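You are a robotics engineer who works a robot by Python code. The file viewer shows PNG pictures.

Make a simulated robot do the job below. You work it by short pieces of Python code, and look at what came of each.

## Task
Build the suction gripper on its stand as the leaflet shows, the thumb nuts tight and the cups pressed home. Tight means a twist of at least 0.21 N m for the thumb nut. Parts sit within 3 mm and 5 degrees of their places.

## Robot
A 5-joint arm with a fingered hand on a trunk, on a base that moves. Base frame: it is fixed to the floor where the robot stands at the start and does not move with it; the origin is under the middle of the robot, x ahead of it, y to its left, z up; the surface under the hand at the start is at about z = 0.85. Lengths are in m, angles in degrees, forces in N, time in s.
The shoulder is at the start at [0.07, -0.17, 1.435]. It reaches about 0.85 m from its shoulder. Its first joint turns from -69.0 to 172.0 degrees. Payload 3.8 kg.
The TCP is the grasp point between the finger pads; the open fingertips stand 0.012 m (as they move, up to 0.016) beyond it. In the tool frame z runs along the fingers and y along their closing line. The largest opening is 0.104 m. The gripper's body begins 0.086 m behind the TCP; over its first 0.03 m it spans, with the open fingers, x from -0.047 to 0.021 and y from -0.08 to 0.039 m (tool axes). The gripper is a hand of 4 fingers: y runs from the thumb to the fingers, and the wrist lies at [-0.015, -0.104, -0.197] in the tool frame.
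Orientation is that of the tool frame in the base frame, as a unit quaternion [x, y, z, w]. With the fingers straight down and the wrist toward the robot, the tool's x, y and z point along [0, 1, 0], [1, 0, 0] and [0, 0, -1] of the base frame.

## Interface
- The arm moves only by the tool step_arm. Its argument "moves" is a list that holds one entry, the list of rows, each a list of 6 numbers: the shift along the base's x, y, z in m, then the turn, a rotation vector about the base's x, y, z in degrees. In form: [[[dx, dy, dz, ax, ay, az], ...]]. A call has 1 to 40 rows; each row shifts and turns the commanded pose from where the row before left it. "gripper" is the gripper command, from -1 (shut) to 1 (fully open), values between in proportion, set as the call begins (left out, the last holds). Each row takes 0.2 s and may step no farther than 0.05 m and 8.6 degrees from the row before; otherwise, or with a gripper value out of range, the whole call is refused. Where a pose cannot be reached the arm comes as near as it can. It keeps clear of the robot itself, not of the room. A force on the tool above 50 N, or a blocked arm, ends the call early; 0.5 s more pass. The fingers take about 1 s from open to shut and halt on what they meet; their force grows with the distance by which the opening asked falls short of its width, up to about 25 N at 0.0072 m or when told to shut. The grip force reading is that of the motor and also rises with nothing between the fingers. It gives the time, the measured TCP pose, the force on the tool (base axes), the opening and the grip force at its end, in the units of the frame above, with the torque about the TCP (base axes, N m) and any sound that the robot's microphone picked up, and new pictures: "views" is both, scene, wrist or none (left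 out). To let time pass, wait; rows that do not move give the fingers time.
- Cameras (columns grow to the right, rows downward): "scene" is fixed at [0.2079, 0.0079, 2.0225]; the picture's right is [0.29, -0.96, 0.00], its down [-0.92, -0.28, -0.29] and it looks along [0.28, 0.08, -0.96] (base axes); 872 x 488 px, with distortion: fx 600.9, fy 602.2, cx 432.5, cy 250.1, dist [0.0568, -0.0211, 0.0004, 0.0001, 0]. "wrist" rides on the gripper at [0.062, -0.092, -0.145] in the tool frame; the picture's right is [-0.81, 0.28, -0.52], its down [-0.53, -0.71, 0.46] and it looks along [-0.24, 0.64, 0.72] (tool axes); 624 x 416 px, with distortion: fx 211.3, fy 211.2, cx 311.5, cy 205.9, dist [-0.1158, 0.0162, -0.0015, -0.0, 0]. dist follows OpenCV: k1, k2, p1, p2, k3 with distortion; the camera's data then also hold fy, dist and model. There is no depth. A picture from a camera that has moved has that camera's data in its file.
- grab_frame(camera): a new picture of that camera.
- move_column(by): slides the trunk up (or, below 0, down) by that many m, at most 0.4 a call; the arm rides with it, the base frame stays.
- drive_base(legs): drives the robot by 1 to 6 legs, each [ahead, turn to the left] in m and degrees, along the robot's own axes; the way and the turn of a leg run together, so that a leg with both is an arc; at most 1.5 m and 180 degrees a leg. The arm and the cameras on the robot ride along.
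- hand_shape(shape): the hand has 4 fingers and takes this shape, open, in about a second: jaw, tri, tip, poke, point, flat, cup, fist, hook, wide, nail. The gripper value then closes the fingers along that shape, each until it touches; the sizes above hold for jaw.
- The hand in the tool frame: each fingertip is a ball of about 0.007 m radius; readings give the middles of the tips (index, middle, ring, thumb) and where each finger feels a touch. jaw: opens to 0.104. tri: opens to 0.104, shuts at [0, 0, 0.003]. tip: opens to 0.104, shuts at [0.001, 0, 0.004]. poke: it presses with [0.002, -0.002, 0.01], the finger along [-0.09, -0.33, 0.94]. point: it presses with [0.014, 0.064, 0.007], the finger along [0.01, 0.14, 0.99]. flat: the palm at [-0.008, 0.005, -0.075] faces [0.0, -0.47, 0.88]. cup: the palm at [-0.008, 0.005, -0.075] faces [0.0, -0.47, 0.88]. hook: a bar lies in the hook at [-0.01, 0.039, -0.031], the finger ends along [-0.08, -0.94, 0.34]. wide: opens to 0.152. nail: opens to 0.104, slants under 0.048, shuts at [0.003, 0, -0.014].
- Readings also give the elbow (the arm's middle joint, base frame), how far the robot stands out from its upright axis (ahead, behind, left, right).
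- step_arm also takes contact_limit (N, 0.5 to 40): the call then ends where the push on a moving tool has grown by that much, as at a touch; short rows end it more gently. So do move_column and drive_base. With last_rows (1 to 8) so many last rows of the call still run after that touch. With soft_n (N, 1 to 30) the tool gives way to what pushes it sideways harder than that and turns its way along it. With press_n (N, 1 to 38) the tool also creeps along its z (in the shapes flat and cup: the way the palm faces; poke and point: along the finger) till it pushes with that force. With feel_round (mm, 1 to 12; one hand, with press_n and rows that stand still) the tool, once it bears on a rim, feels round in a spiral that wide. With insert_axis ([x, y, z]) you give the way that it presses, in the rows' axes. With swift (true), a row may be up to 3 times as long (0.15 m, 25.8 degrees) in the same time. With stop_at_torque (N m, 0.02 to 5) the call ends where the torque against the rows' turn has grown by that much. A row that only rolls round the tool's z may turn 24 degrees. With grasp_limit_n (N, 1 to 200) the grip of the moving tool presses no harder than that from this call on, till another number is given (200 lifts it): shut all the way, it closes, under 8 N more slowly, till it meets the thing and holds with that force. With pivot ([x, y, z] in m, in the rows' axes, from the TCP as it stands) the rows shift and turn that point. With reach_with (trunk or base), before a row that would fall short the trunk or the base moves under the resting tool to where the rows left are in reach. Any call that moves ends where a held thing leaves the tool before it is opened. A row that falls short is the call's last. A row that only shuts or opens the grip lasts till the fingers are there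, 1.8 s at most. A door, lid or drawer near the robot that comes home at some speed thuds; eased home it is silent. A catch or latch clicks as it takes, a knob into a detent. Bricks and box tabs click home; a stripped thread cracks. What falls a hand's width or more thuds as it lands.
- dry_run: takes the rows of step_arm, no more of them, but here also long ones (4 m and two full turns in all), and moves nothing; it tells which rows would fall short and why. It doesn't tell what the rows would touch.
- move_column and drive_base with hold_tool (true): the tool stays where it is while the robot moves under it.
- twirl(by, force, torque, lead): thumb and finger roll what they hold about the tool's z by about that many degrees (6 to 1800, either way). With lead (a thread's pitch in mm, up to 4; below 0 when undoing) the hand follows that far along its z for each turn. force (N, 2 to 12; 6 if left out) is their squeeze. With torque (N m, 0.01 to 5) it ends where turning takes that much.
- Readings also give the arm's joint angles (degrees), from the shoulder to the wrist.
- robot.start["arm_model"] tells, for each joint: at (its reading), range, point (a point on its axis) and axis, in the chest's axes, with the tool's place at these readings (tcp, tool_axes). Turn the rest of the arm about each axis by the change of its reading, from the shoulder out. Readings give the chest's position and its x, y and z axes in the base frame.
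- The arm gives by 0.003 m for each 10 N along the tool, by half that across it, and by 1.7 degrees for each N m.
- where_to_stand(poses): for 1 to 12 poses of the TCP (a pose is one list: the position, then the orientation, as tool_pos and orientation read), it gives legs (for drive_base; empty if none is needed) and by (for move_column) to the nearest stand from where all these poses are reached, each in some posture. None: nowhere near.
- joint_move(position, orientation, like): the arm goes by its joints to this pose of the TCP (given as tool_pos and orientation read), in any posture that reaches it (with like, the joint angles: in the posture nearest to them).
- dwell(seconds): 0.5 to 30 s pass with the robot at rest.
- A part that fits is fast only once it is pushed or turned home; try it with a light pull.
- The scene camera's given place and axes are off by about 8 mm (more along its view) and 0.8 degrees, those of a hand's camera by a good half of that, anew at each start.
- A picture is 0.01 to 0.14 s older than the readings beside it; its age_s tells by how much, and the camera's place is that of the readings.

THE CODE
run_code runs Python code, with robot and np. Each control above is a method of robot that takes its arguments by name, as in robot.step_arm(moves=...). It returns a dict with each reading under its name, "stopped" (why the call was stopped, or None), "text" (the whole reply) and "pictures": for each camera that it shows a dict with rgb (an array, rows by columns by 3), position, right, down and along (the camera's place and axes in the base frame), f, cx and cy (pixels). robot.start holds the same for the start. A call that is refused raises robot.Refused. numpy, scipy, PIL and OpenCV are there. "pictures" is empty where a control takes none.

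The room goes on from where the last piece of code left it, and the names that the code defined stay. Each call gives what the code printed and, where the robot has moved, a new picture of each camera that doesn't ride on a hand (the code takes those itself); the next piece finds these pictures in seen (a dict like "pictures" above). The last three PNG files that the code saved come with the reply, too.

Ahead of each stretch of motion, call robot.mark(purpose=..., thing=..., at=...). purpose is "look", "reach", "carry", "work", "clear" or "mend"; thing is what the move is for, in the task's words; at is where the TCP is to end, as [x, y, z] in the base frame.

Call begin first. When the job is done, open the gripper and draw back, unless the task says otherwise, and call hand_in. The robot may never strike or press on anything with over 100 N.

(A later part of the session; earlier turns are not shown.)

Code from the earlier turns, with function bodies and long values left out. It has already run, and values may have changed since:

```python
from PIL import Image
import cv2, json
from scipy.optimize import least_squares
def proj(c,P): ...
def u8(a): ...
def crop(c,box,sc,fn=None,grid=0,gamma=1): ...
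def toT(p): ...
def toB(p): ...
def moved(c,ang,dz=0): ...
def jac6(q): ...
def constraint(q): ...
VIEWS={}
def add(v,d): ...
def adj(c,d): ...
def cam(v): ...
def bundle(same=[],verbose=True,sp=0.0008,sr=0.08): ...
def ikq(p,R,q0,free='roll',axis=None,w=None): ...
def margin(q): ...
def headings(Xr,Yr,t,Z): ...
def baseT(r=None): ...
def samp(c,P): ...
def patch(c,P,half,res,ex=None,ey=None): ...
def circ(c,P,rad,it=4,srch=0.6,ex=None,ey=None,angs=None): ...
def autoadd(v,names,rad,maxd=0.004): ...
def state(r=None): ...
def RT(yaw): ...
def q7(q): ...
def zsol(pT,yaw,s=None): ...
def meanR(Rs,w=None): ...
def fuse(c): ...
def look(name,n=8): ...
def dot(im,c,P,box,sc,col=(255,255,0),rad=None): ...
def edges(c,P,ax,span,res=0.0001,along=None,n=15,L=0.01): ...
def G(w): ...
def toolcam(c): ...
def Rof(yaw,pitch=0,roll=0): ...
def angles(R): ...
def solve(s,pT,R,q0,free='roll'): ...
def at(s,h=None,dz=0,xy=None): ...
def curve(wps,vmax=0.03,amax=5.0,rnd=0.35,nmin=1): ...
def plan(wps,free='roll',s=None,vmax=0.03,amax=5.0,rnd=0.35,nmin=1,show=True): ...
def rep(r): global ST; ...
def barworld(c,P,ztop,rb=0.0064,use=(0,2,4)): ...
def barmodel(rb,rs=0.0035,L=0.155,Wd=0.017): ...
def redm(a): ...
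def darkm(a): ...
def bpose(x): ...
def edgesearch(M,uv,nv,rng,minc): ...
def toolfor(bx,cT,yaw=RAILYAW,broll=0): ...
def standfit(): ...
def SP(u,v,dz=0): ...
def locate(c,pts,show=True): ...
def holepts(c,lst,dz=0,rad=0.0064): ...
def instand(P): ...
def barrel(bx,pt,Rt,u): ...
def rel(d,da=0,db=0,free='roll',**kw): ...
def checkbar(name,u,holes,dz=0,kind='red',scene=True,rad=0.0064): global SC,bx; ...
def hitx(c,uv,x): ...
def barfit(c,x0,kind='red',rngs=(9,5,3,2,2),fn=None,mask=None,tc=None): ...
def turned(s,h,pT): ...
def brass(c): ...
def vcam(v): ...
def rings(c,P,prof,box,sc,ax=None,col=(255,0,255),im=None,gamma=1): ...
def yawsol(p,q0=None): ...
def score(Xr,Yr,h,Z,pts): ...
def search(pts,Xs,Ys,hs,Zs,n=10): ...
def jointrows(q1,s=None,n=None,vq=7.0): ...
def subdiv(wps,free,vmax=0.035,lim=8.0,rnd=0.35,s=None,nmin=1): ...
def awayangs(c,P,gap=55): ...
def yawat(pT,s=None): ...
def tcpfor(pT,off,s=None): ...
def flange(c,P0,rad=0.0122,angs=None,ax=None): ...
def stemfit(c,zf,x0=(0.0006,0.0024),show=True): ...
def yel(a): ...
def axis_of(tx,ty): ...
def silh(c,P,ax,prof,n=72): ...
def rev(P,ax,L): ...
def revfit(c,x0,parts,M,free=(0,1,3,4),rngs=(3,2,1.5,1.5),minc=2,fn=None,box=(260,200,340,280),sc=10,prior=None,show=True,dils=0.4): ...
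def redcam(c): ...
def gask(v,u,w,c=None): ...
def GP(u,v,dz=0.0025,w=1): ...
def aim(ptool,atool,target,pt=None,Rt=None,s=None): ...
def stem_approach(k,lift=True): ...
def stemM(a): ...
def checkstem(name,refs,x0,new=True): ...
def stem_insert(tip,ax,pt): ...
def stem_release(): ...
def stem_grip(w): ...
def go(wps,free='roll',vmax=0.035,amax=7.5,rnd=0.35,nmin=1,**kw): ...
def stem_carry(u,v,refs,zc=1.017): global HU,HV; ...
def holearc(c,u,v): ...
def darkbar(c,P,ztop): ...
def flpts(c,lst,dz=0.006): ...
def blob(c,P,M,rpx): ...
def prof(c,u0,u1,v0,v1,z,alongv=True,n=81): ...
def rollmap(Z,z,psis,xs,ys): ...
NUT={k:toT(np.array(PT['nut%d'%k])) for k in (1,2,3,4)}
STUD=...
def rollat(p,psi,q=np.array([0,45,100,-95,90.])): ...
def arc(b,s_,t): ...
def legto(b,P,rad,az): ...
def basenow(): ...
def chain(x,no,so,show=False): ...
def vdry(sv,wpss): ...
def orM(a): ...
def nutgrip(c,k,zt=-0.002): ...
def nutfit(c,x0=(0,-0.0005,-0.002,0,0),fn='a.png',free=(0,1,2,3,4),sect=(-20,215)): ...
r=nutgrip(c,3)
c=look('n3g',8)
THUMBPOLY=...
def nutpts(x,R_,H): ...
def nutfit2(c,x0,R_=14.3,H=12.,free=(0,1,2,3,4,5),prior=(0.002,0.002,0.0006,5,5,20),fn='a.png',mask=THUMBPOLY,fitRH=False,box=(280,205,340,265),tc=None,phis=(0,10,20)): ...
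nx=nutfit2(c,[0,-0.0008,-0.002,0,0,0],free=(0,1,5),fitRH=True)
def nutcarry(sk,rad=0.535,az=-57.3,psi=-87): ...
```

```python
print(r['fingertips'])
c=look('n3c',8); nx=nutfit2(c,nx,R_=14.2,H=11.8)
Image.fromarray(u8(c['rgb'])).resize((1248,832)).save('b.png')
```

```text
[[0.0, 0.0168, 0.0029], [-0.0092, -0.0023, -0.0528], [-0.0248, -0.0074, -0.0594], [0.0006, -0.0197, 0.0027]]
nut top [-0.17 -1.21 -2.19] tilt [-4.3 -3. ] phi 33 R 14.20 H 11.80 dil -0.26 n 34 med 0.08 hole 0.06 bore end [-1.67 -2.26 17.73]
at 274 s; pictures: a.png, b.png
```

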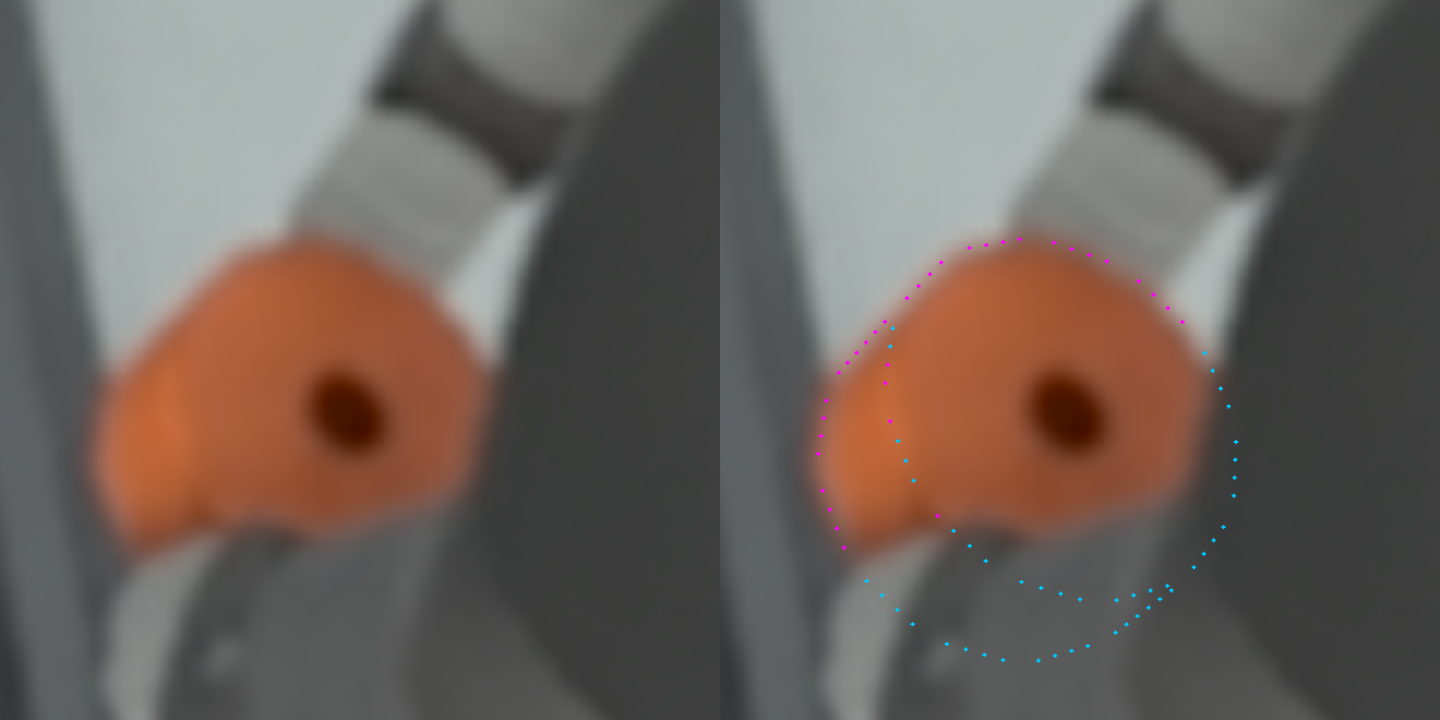

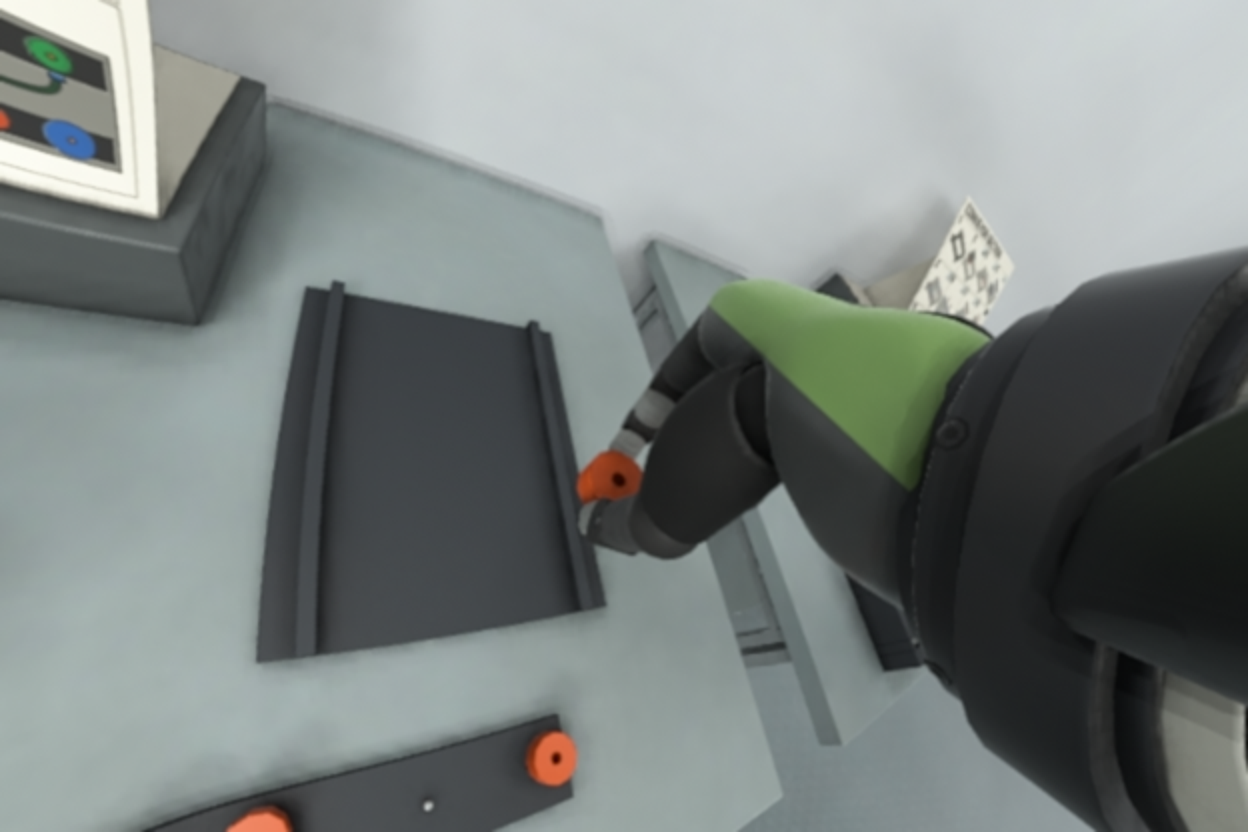

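```python
mh=np.array([(280,280),(285,264),(295,260),(305,259),(312,252),(330,252),(330,280)],np.int32)
nutfit2(VIEWS['n3h'],[0,0.0011,0.0264,0,0,0],R_=14.2,H=11.8,fn=None,mask=mh)
nutfit2(VIEWS['n3h'],[0,0.0011,0.0264,0,0,0],R_=14.2,H=11.8,fn=None,mask=np.array([(270,280),(278,256),(300,252),(308,240),(330,240),(330,280)],np.int32))
nutfit2(VIEWS['n3g'],[0,-0.001,-0.002,0,0,0],R_=14.2,H=11.8,fn='a.png')
nutfit2(VIEWS['n3c'],[0,-0.001,-0.002,0,0,0],R_=14.2,H=11.8,fn=None)
a=crop(VIEWS['n3g'],(270,190,350,290),9,gamma=0.7); b=crop(VIEWS['n3c'],(270,190,350,290),9,gamma=0.6)
Image.fromarray(np.hstack([a,b])).save('b.png')
```

```text
nut top [-0.04  1.32 26.63] tilt [-3.4 -1.7] phi 2 R 14.20 H 11.80 dil -0.01 n 57 med 0.08 hole 0.05 bore end [-1.23  0.72 46.58]
nut top [ 0.05  1.38 26.57] tilt [-3.5 -1.9] phi 1 R 14.20 H 11.80 dil -0.07 n 41 med 0.06 hole 0.05 bore end [-1.18  0.72 46.52]
nut top [-0.76 -1.32 -1.93] tilt [-4.9 -1.5] phi 3 R 14.20 H 11.80 dil -0.00 n 36 med 0.06 hole 0.05 bore end [-2.48 -1.86 17.99]
nut top [-0.17 -1.21 -2.19] tilt [-4.3 -3. ] phi 3 R 14.20 H 11.80 dil -0.26 n 34 med 0.08 hole 0.06 bore end [-1.67 -2.26 17.73]
at 274 s; pictures: a.png, b.png
```

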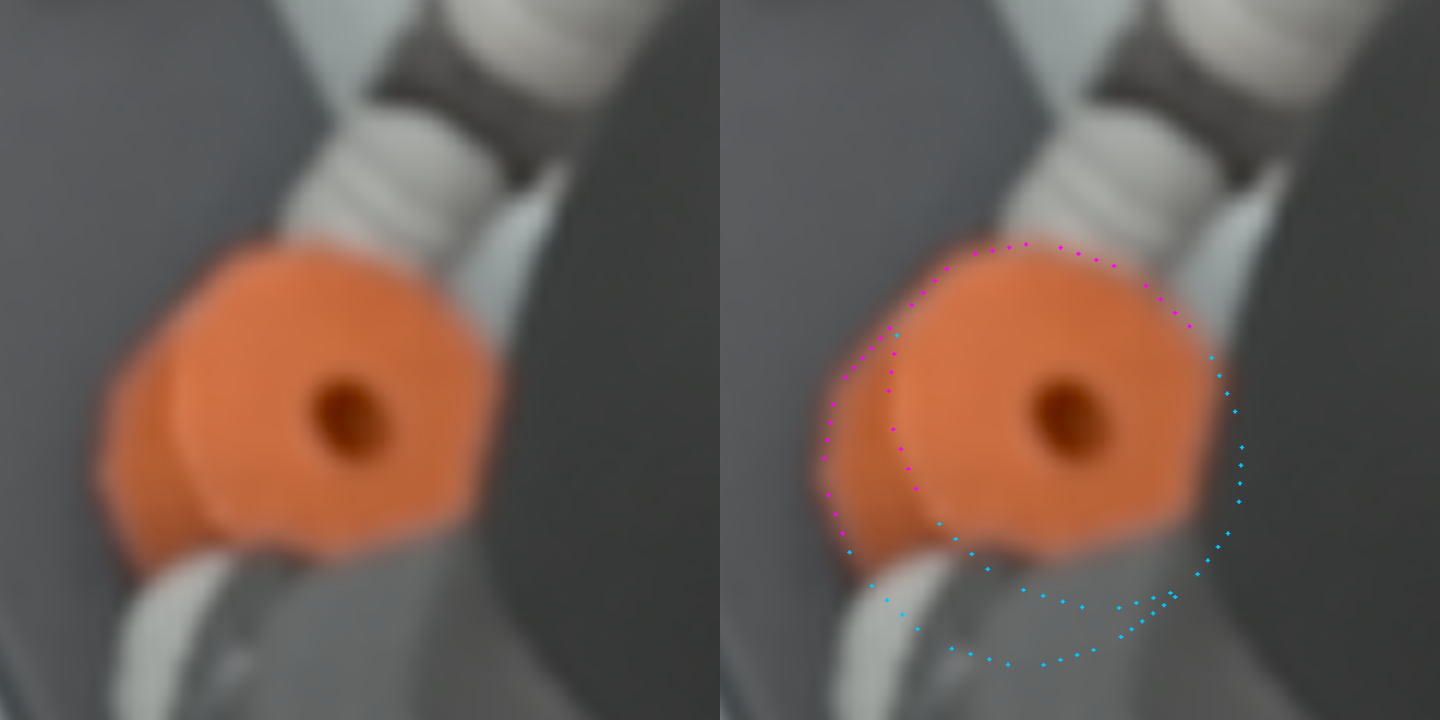

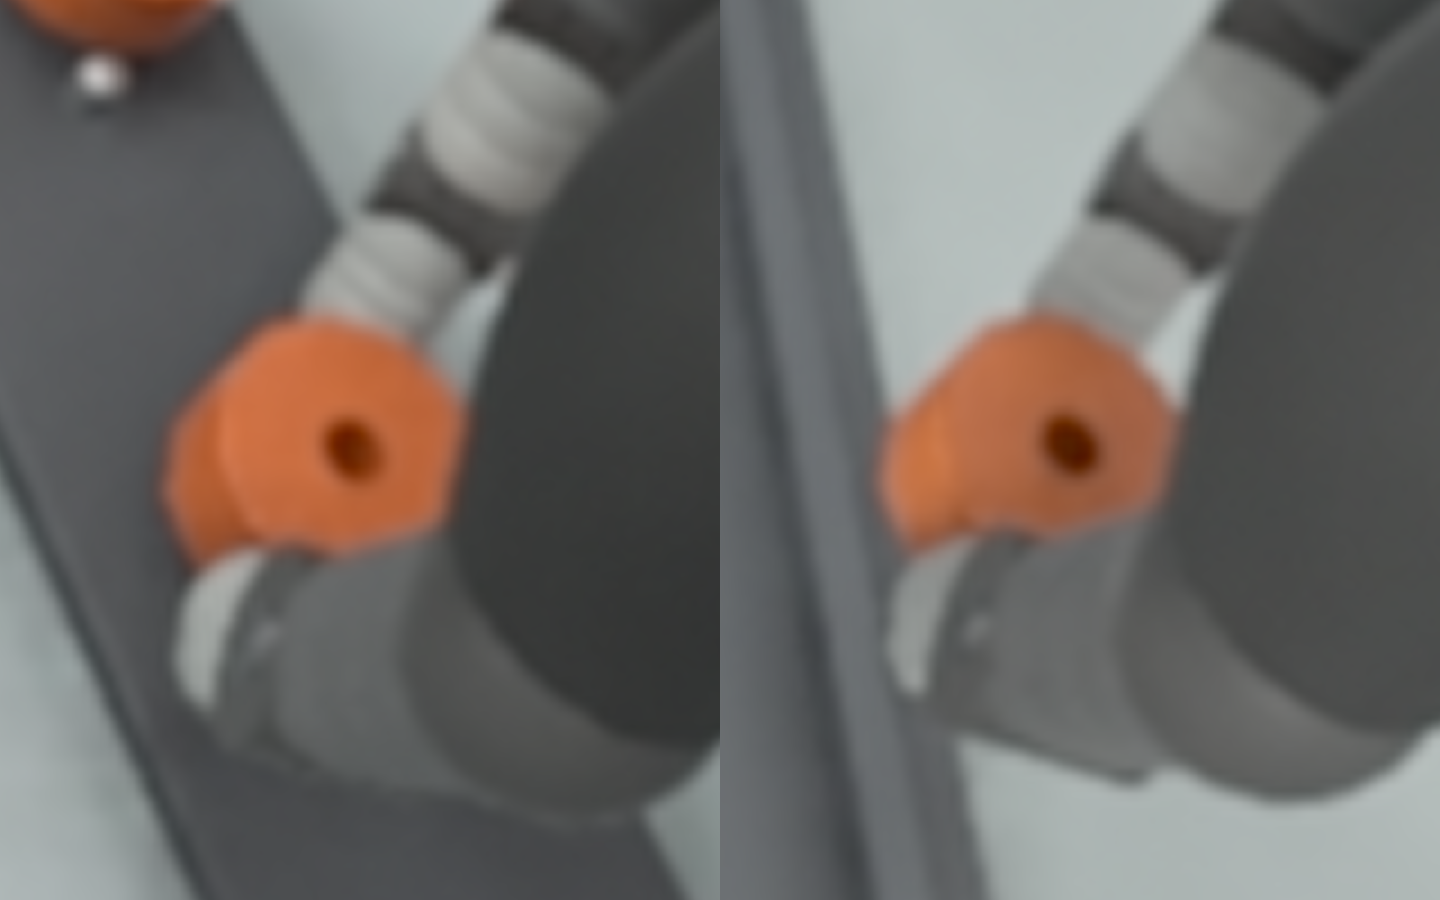

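```python
l,e=legto(basenow(),STUD['FR'],0.535,-57.3); print(l,e); assert e[0]<0.13
r=rep(robot.drive_base(legs=[l.tolist()])); assert not r['stopped']
c=look('n3d',8); nx=nutfit2(c,nx,R_=14.2,H=11.8,fn=None)
Image.fromarray(u8(c['rgb'])).resize((1248,832)).save('b.png')
UV={'NR':(-0.045,-0.0575),'NL':(-0.045,0.0575),'FR':(0.045,-0.0575),'FL':(0.045,0.0575)}
def studs(c,keys,fn='a.png'):
    cc=cam(c); out=[]; ims=[]; M=c['rgb'].astype(float).mean(-1)
    for k in keys:
        P=toB(SP(*UV[k],0.0173)); uv=proj(cc,P+[0,0,0.004])
        x,im=revfit(cc,np.r_[P,0,0],[([(3,0),(3,7.2),(2,8.7)],(0,360))],M,free=(0,1),box=(uv[0]-16,uv[1]-16,uv[0]+16,uv[1]+16),sc=11,show=False,rngs=(3,2,1.5,1.5),minc=8,dils=0.6)
        print('stud',k,((instand(x[:3])-[*UV[k],0.0173])*1e3).round(2)); ims.append(im); out.append((SP(*UV[k],0.0213),proj(cc,x[:3]+[0,0,0.004])))
    if fn: Image.fromarray(np.hstack(ims)).save(fn)
    return out
sp=studs(c,['FR','FL','NR','NL'])
```

```text
[ 0.1504 27.0612] [ 0.1202 -0.2083 81.0436]
t276.4 P [ 610.9   10.6 1012.2] ypr [-5.72  0.05 -3.43] F [-0.3  0.3 -0.3] M [-0.04  0.03 -0.01] w 21.3 gf 5.8 h 80.9 Z 1.483  {'touch': [[1.1, 11.3, 4.3], None, None, [-1.4, -14.1, 3.3]]}
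nut top [-0.13 -1.81 -2.32] tilt [-5.3 -0.7] phi 32 R 14.20 H 11.80 dil -0.53 n 36 med 0.06 hole 0.06 bore end [-1.99 -2.04 17.6 ]
stud FR [ 0.06 -0.18 -0.  ]
stud FL [ 0.21  0.04 -0.  ]
stud NR [-0.15 -0.37 -0.  ]
stud NL [ 0.06 -0.08 -0.  ]
at 276 s; pictures: scene, b.png, a.png
```

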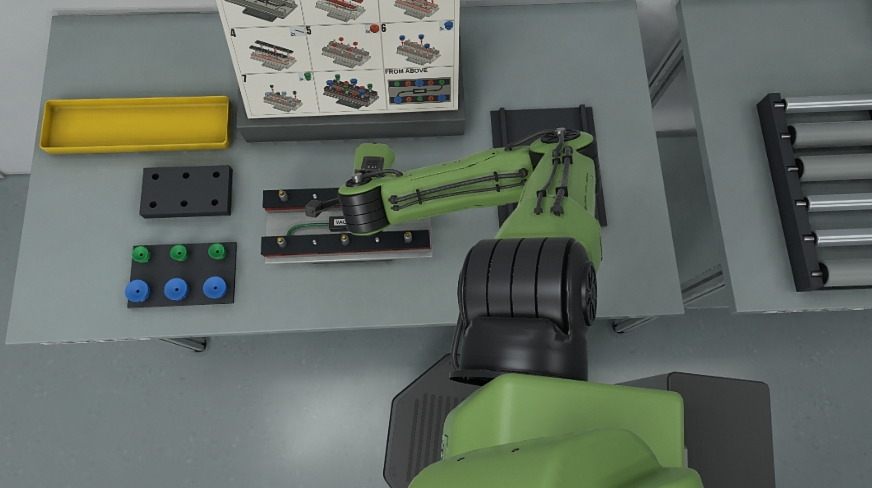

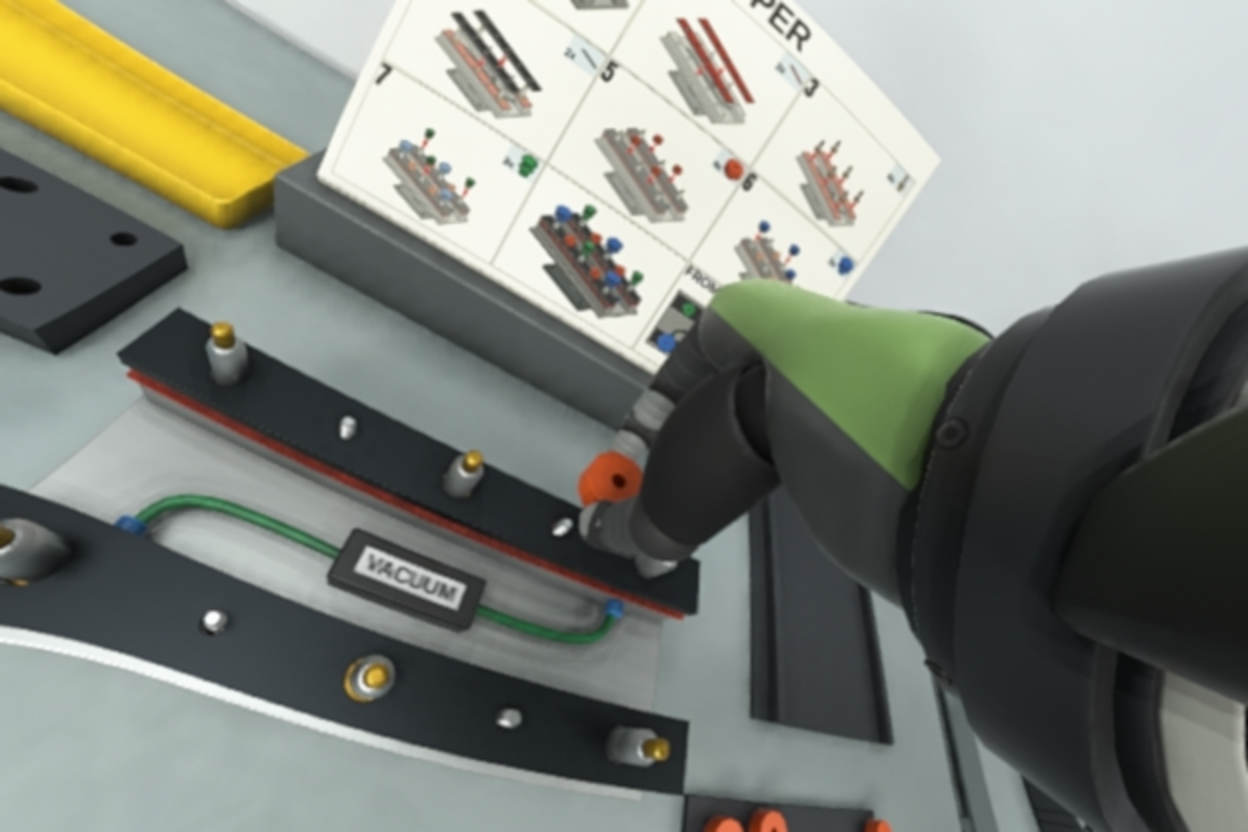

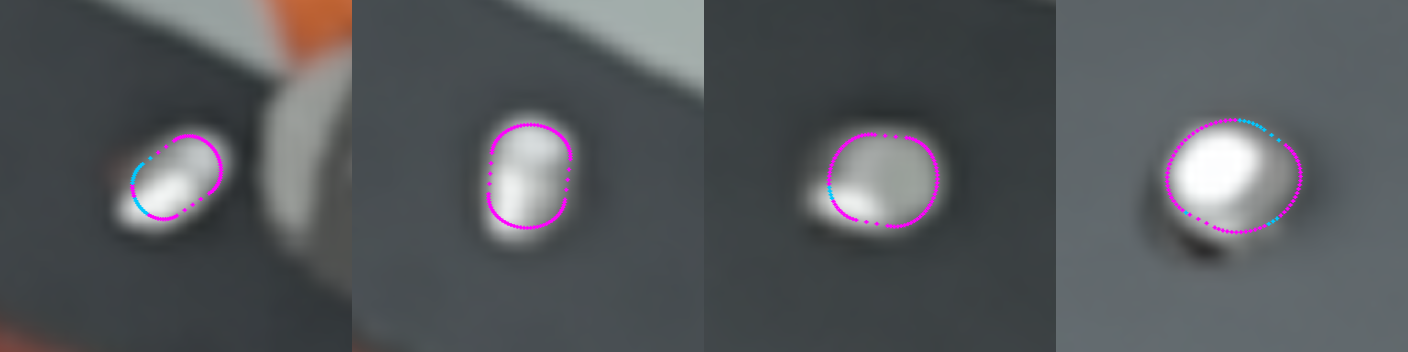

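```python
NB=np.array([-3.5,-1.8])
def boreend(nx): return nx[:3]+axis_of(*(0.7*(nx[3:5]-NB)))*0.020
def aimr(ptool,target,yaw,pitch,sh=np.zeros(3),s=None):
    s=s or state(); roll=angles(s['R'])[2]; q=s['q']
    for i in range(4):
        P=np.array(target)-toT(Rof(yaw,pitch,roll)@ptool)-sh; q,d=solve(s,P,Rof(yaw,pitch,roll),q,'roll'); roll+=d
    return list(P)+[yaw,pitch]
def nutcheck(name,sk,others):
    global nx
    c=look(name,8); nx=nutfit2(c,np.r_[nx[:2],-0.0022,-3.5,-1.8,nx[5]],R_=14.2,H=11.8,fn='b.png',phis=(0,10,-10)); c1,pt,Rt=locate(c,studs(c,others))
    be=boreend(nx); off=(instand(pt+Rt@be)-[*UV[sk],0.026]); print('bore end rel. stud top',(off*1e3).round(2),'lean',np.degrees(toT(Rt@axis_of(*(nx[3:5]-NB)))[:2]).round(1))
    return c,be,pt,off
nx=np.r_[-0.00015,-0.0015,-0.0022,-4.8,-1.8,nx[5]]
w=aimr(boreend(nx),SP(*UV['FR'],0.030),basenow()[2]-87,1.0); print(w)
r=go([w],vmax=0.012); assert not r['stopped']
c,be,pt,off=nutcheck('n3e','FR',['FL','NR','NL']); crop(c,(250,190,350,290),9,'c.png',gamma=0.7)
```

```text
[np.float64(0.6111104895786699), np.float64(0.007149052752604123), np.float64(0.9795792955924366), np.float64(-6.112645041894311), 1.0]
t277.8 P [610.2   6.4 979.4] ypr [-6.13  0.74 -0.76] F [ 0.7 -0.2  0.5] M [-0.02  0.02  0.  ] w 21.3 gf 6.5 h 80.9 Z 1.485  {'touch': [[1.2, 12.1, 4.0], None, None, [-0.7, -13.9, 2.8]]}
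nut top [-0.15 -1.92 -2.36] tilt [-3.4 -1.4] phi 32 R 14.20 H 11.80 dil -0.41 n 37 med 0.07 hole 0.06 bore end [-1.32 -2.4  17.6 ]
stud FL [ 0.52  0.66 -0.  ]
stud NR [-0.46 -0.36 -0.  ]
stud NL [-0.09  0.29 -0.  ]
locate: shift [ 0.23 -0.06 -1.11] rot [-0.    0.03  0.02] res px [ 0.23  0.22  0.03 -0.39 -0.32  0.03]
bore end rel. stud top [-1.08 -0.7   2.86] lean [1.2 0.7]
at 278 s; pictures: scene, b.png, a.png, c.png
```

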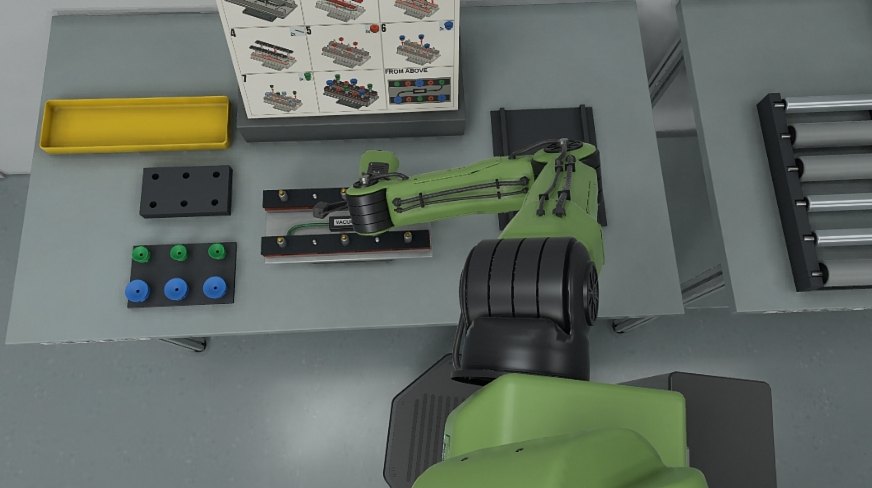

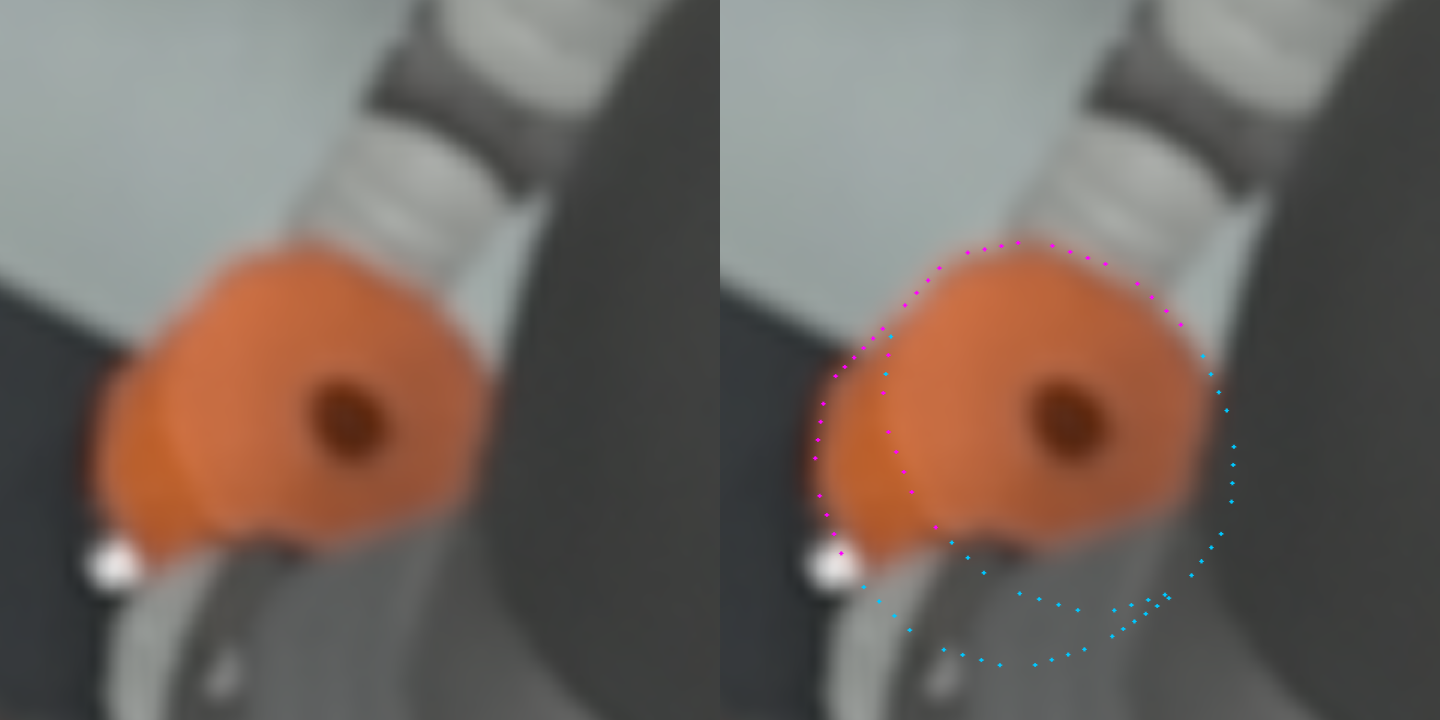

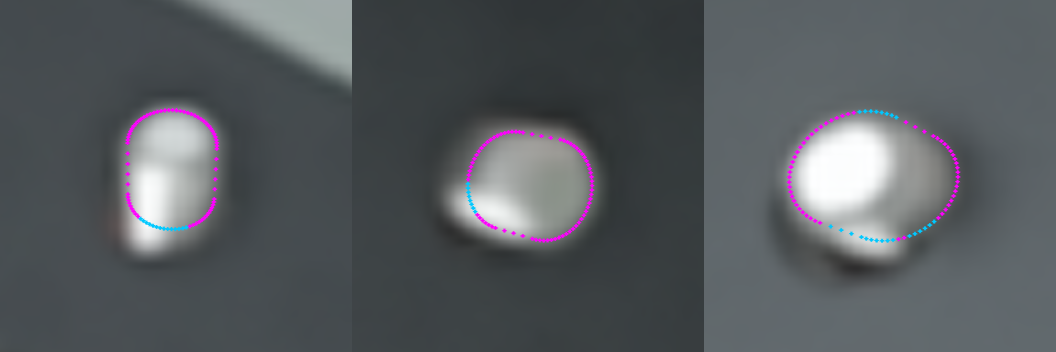

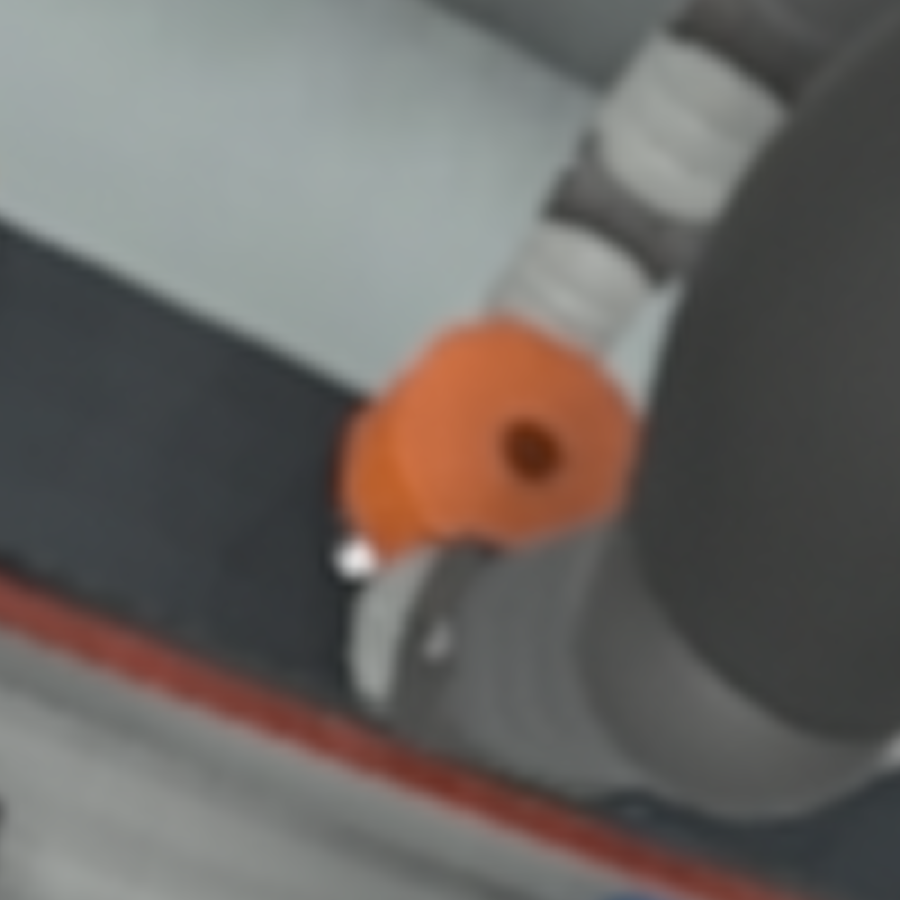

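```python
def nutdown(off,dpitch=0,depth=0.009,cl=2):
    s=state(); P=toT(s['p']); y,p_,_=angles(s['R'])
    return go([[P[0]-off[0],P[1]-off[1],P[2]-0.0012,y,p_+dpitch],[P[0]-off[0]+0.0002,P[1]-off[1],P[2]-depth,y,p_+dpitch]],vmax=0.0015,contact_limit=cl,rnd=0.1)
r=nutdown(off,-0.5)
c,be,pt,off=nutcheck('n3f','FR',['FL','NR','NL']); crop(c,(250,190,350,290),9,'c.png',gamma=0.7)
```

```text
t279.8 P [612.1   7.  970.6] ypr [-6.2   0.48 -0.19] F [-0.1  1.3 -0.2] M [ 0.02 -0.02 -0.02] w 21.3 gf 5.8 h 80.9 Z 1.484  {'touch': [[0.6, 12.0, 4.1], None, None, [-1.2, -13.7, 2.9]]}
nut top [-0.35 -2.12 -2.26] tilt [-1.3 -2.6] phi 35 R 14.20 H 11.80 dil -0.17 n 38 med 0.06 hole 0.04 bore end [-0.81 -3.01 17.72]
stud FL [ 0.72  0.12 -0.  ]
stud NR [-0.29 -0.73 -0.  ]
stud NL [-0.16  0.01 -0.  ]
locate: shift [ 0.23  0.38 -1.18] rot [-0.02  0.03  0.04] res px [-0.01  0.25  0.07 -0.08 -0.07 -0.04]
bore end rel. stud top [-0.08  0.8  -5.97] lean [-0.3  2.7]
at 280 s; pictures: scene, b.png, a.png, c.png
```

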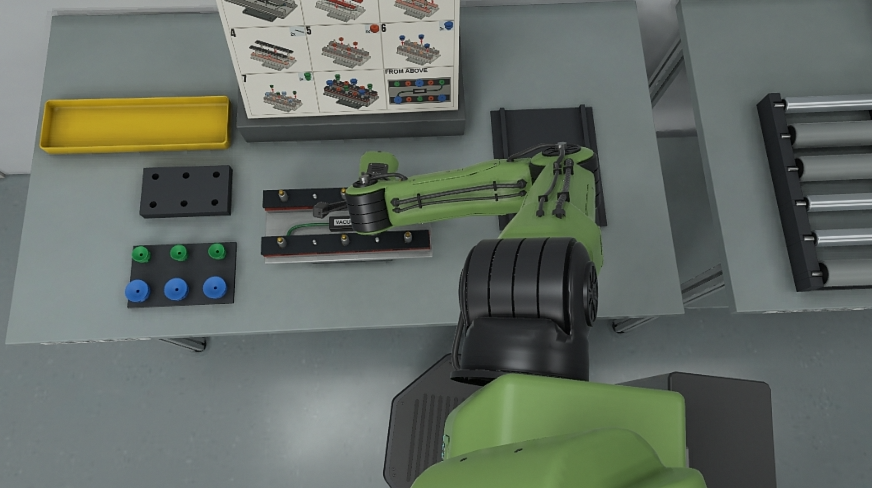

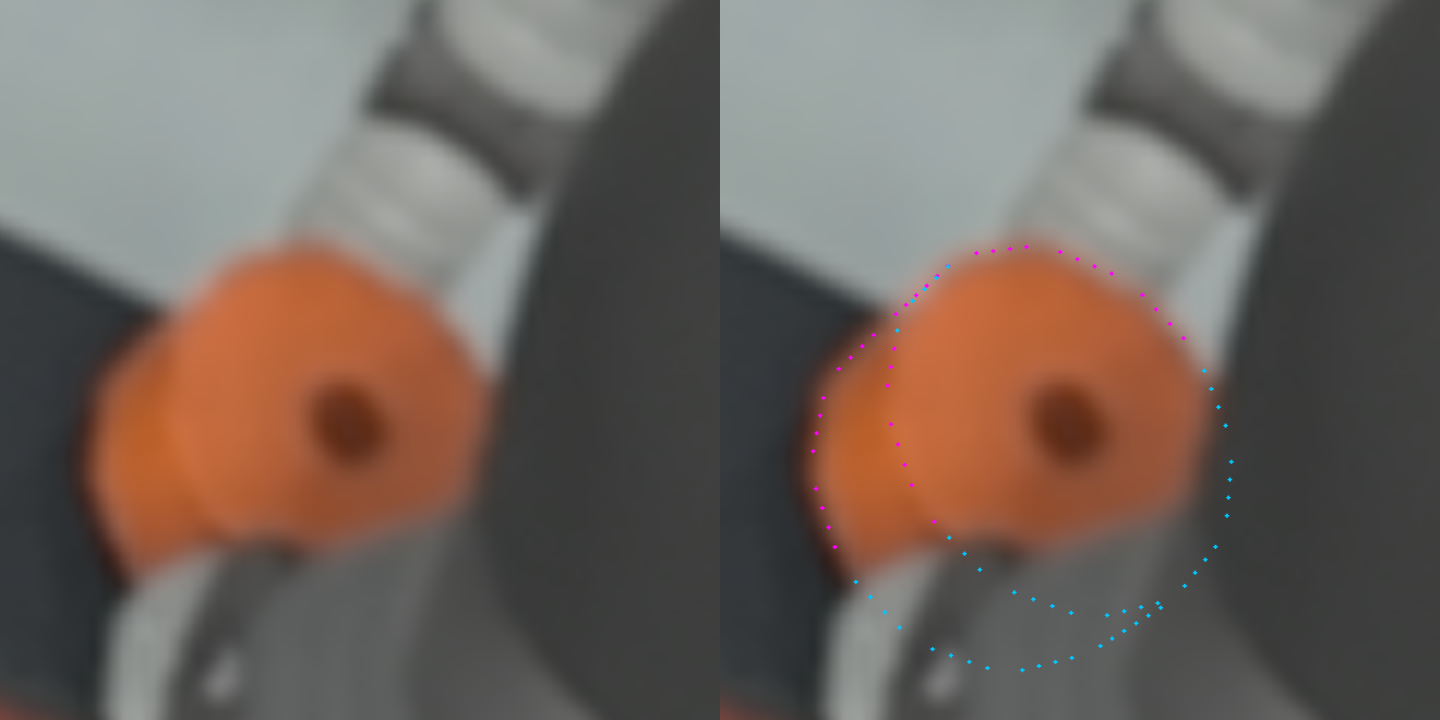

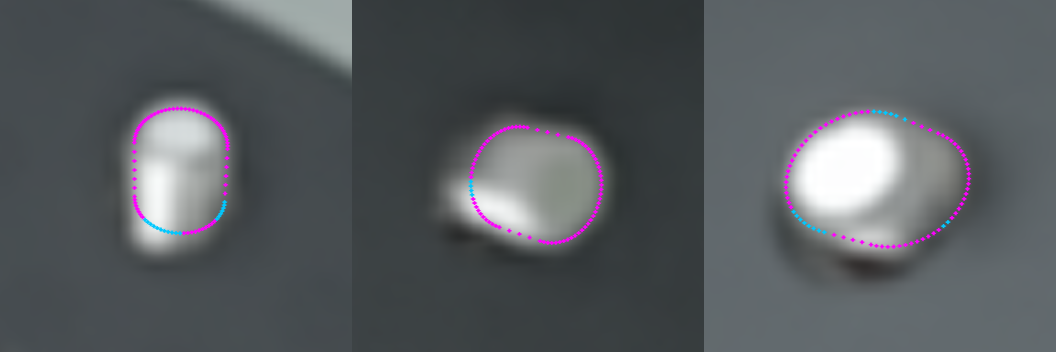

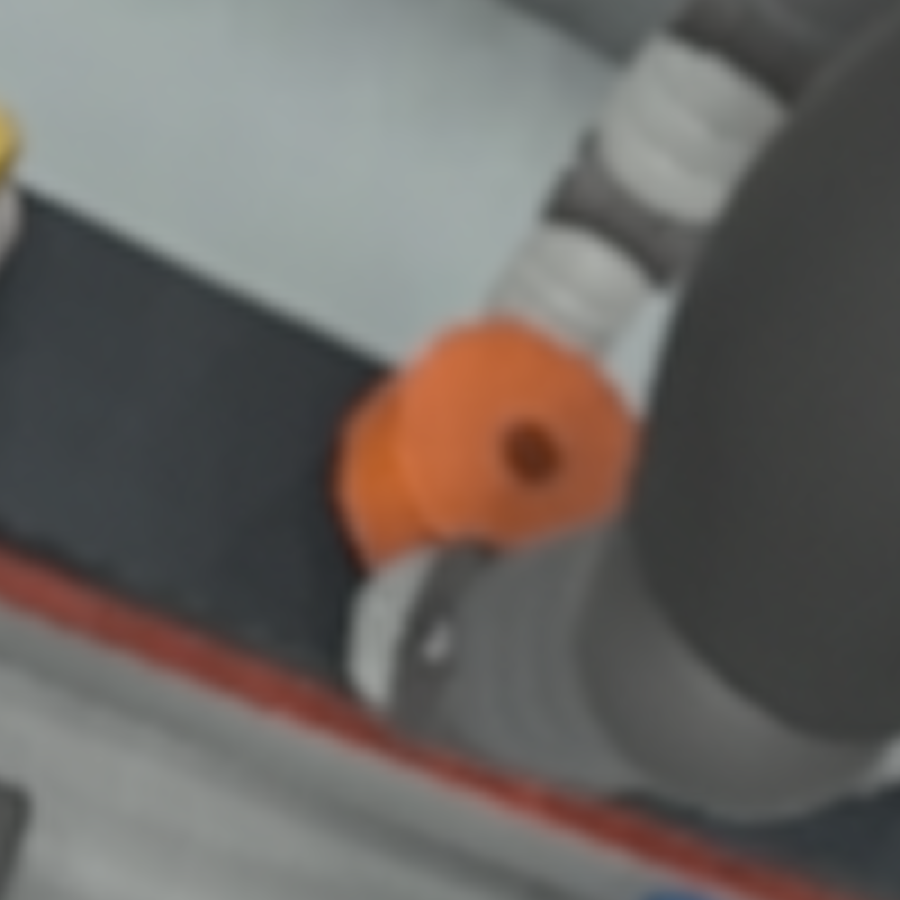

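```python
r=rel([0,0,-4.5],vmax=0.001,contact_limit=2)
c,be,pt,off=nutcheck('n3i','FR',['FL','NR','NL']); print(r['text'][:900])
```

```text
t281.1 P [613.3   8.1 969.4] ypr [-6.18  0.52 -0.07] F [-1.4  1.8 -2.6] M [ 0.01 -0.05 -0.02] w 21.4 gf 6.7 h 80.9 Z 1.484 STOP stopped in row 4: the force on the tool changed by as much as was asked; the commanded pose now lies on the row's line, as far along as the tool got {'touch': [[1.2, 10.7, 4.0], None, None, [-1.2, -14.6, 3.1]], 'stopped in row 4': "the force on the tool changed by as much as was asked; the commanded pose now lies on the row's line, as far along as the tool got"}
nut top [-0.13 -3.11 -2.34] tilt [-1.1 -1.5] phi 34 R 14.20 H 11.80 dil -0.26 n 38 med 0.08 hole 0.08 bore end [-0.5  -3.64 17.64]
stud FL [ 1.93  0.85 -0.  ]
stud NR [ 0.54 -0.3  -0.  ]
stud NL [ 0.14  0.55 -0.  ]
locate: shift [-0.54 -0.25 -1.68] rot [-0.03  0.04 -0.  ] res px [-0.26  0.41  0.11  0.07  0.02 -0.79]
bore end rel. stud top [-0.42  1.25 -7.57] lean [0.6 2.8]
t: 281.1
tool_pos: [0.5758, 0.2124, 0.9692]
orientation: [0.62, 0.784, 0.003, -0.003]
ft_force: [-1.9, 1.2, -2.6]
ft_torque: [0.03, -0.04, -0.02]
gripper_width: 0.0214
finger_force: 6.7
shape: tip
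fingertips: [[-0.0001, 0.0156, 0.0037], [-0.0078, -0.0019, -0.059], [-0.0263, -0.004, -0.0654], [0.0004, -0.0208, 0.0027]]
touch: [[0.0012, 0.0107, 0.004], -, -, [-0.0012, -0.0146, 0.0031]]
joint angles: [-23.8, 40.1, 0.0, 108.7, 0.0, -87.8, 103.1]
elbow: [0.562, -0.095, 1.2351]
joints allow a turn about the tool's z of: [10.0, -70.0]
trunk travel left (down, up): [-0.936, 0.004]
robot x, y, heading: [0.1843, -0.151, 100.3]
stands out: [0.36, 0.272, 0.309, 0.495]
chest position: [0.1826, -0.1525, 1.4848]
chest axes: [[-0.1808, 0.9835, -0.0004], [-0.9835, -0.1808, 0.0002], [0.0001, 0.0004, 1.0]]
stopped in row 4: the force on the tool changed by as much as was asked; the commanded pose now lies
at 281 s; pictures: scene, b.png, a.png
```

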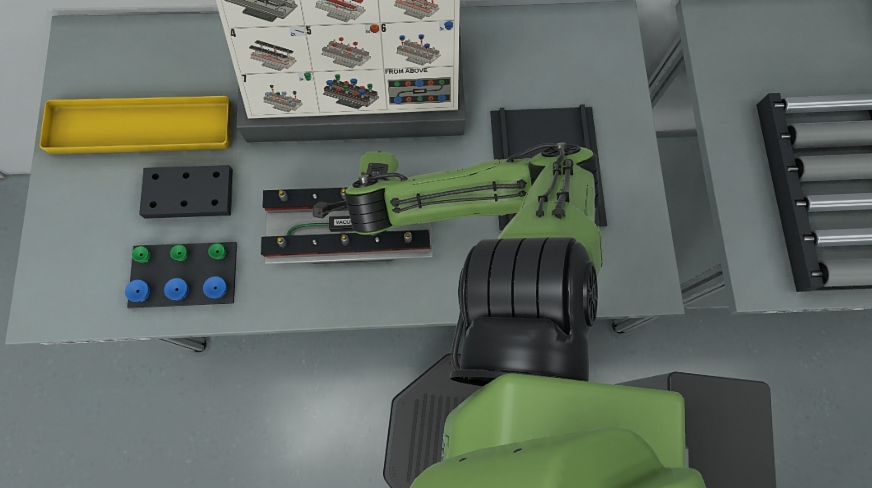

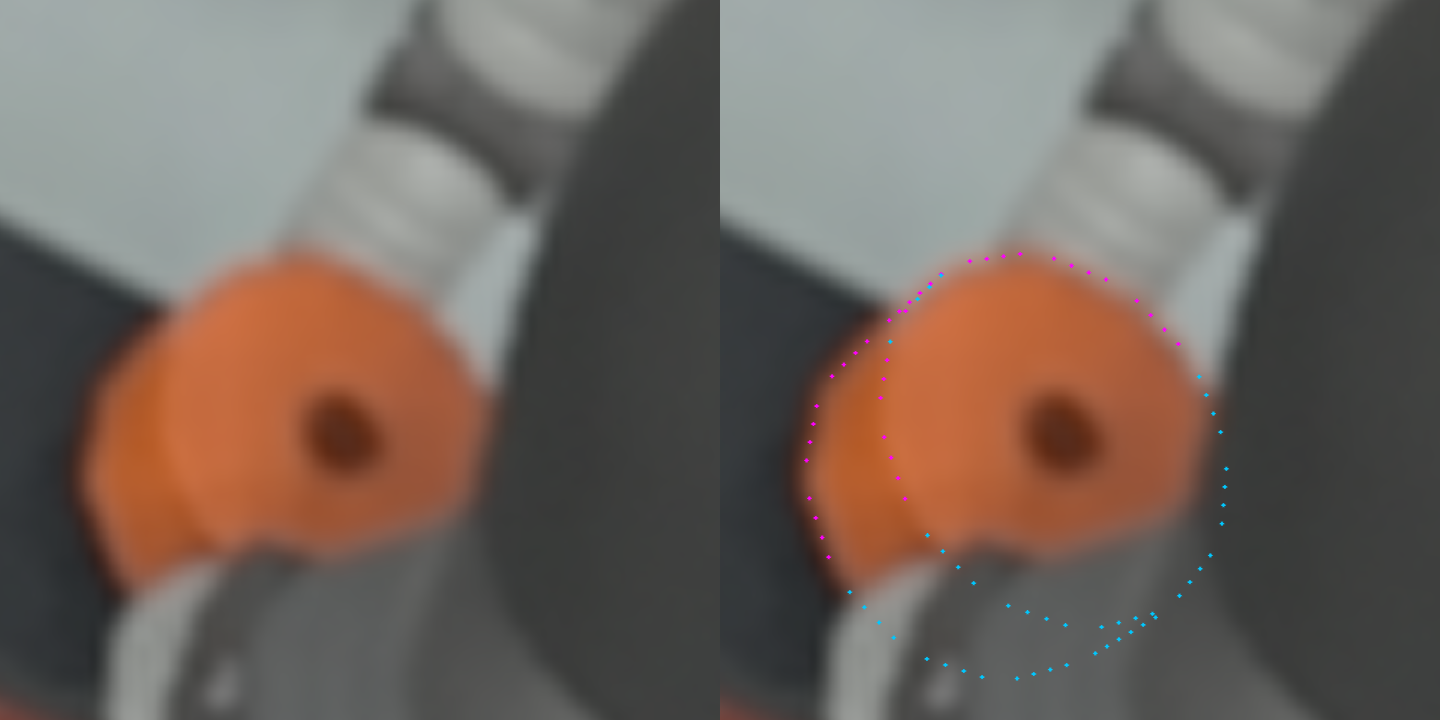

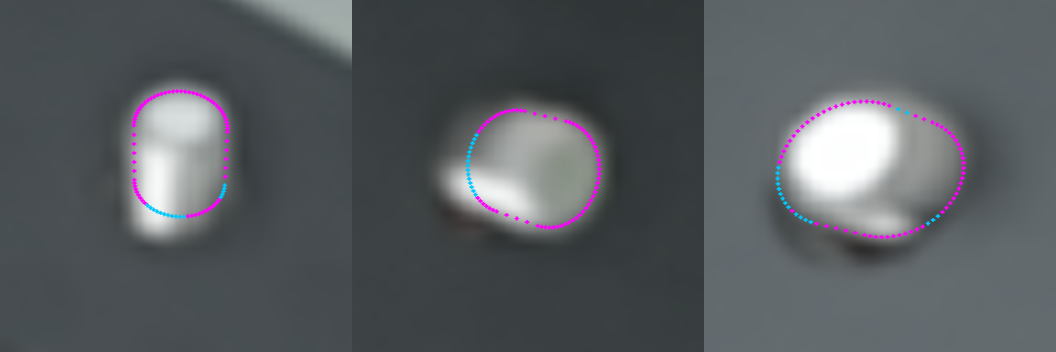

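```python
robot.mark(purpose='work',thing='thumb nut',at=toB([0.6115,0.0075,0.967]).tolist())
r=rel([-1.6,0.2,0],nmin=2)
r=rep(robot.twirl(by=180,force=6,torque=0.27,lead=1.0)); print(r['text'][-700:])
c,be,pt,off=nutcheck('n3j','FR',['FL','NR','NL']); crop(c,(250,190,350,290),9,'c.png',gamma=0.7)
```

```text
t281.8 P [613.1   7.8 968.7] ypr [-6.13  0.52 -0.04] F [1.1 2.6 0. ] M [-0.01 -0.04  0.  ] w 21.4 gf 6.1 h 80.9 Z 1.484  {'touch': [[2.3, 12.2, 4.5], None, None, [-1.4, -14.1, 2.8]]}
t292.6 P [611.2   6.6 967.8] ypr [-6.14  0.46 -0.01] F [-0.2  0.2  0.7] M [ 0.02 -0.03 -0.04] w 29.0 gf 0.1 h 80.9 Z 1.483  {'fingers rolled': 180.0, 'strokes': 5}
2.6
tool_pos: [0.5741, 0.2103, 0.9676]
orientation: [0.62, 0.785, 0.003, -0.003]
ft_force: [-0.3, 0.1, 0.7]
ft_torque: [0.03, -0.02, -0.04]
gripper_width: 0.029
finger_force: 0.1
shape: tip
fingertips: [[0.0058, 0.0211, 0.0045], [-0.0083, -0.0028, -0.0512], [-0.0258, -0.0042, -0.0592], [-0.0056, -0.0234, 0.0031]]
joint angles: [-24.0, 40.0, 0.0, 108.9, 0.0, -87.9, 103.1]
elbow: [0.5667, -0.0926, 1.2358]
trunk travel left (down, up): [-0.936, 0.004]
robot x, y, heading: [0.1843, -0.151, 100.3]
stands out: [0.359, 0.272, 0.309, 0.497]
chest position: [0.183, -0.1528, 1.4838]
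chest axes: [[-0.1807, 0.9835, 0.0], [-0.9835, -0.1807, 0.0003], [0.0003, 0.0001, 1.0]]
fingers rolled: 180.0
strokes: 5
nut top [ 1.03 -2.29 -2.34] tilt [0.  0.7] phi 34 R 14.20 H 11.80 dil -0.33 n 40 med 0.08 hole 0.05 bore end [ 1.05 -2.06 17.66]
stud FL [ 0.41 -0.02 -0.  ]
stud NR [ 0.17 -0.18 -0.  ]
stud NL [-0.23 -0.56 -0.  ]
locate: shift [-0.13  0.24  0.07] rot [-0.02  0.05 -0.05] res px [-0.02  0.49  0.09  0.05 -0.05 -0.6 ]
bore end rel. stud top [-0.56  1.82 -7.25] lean [2.8 3.7]
at 293 s; pictures: scene, b.png, a.png, c.png
```

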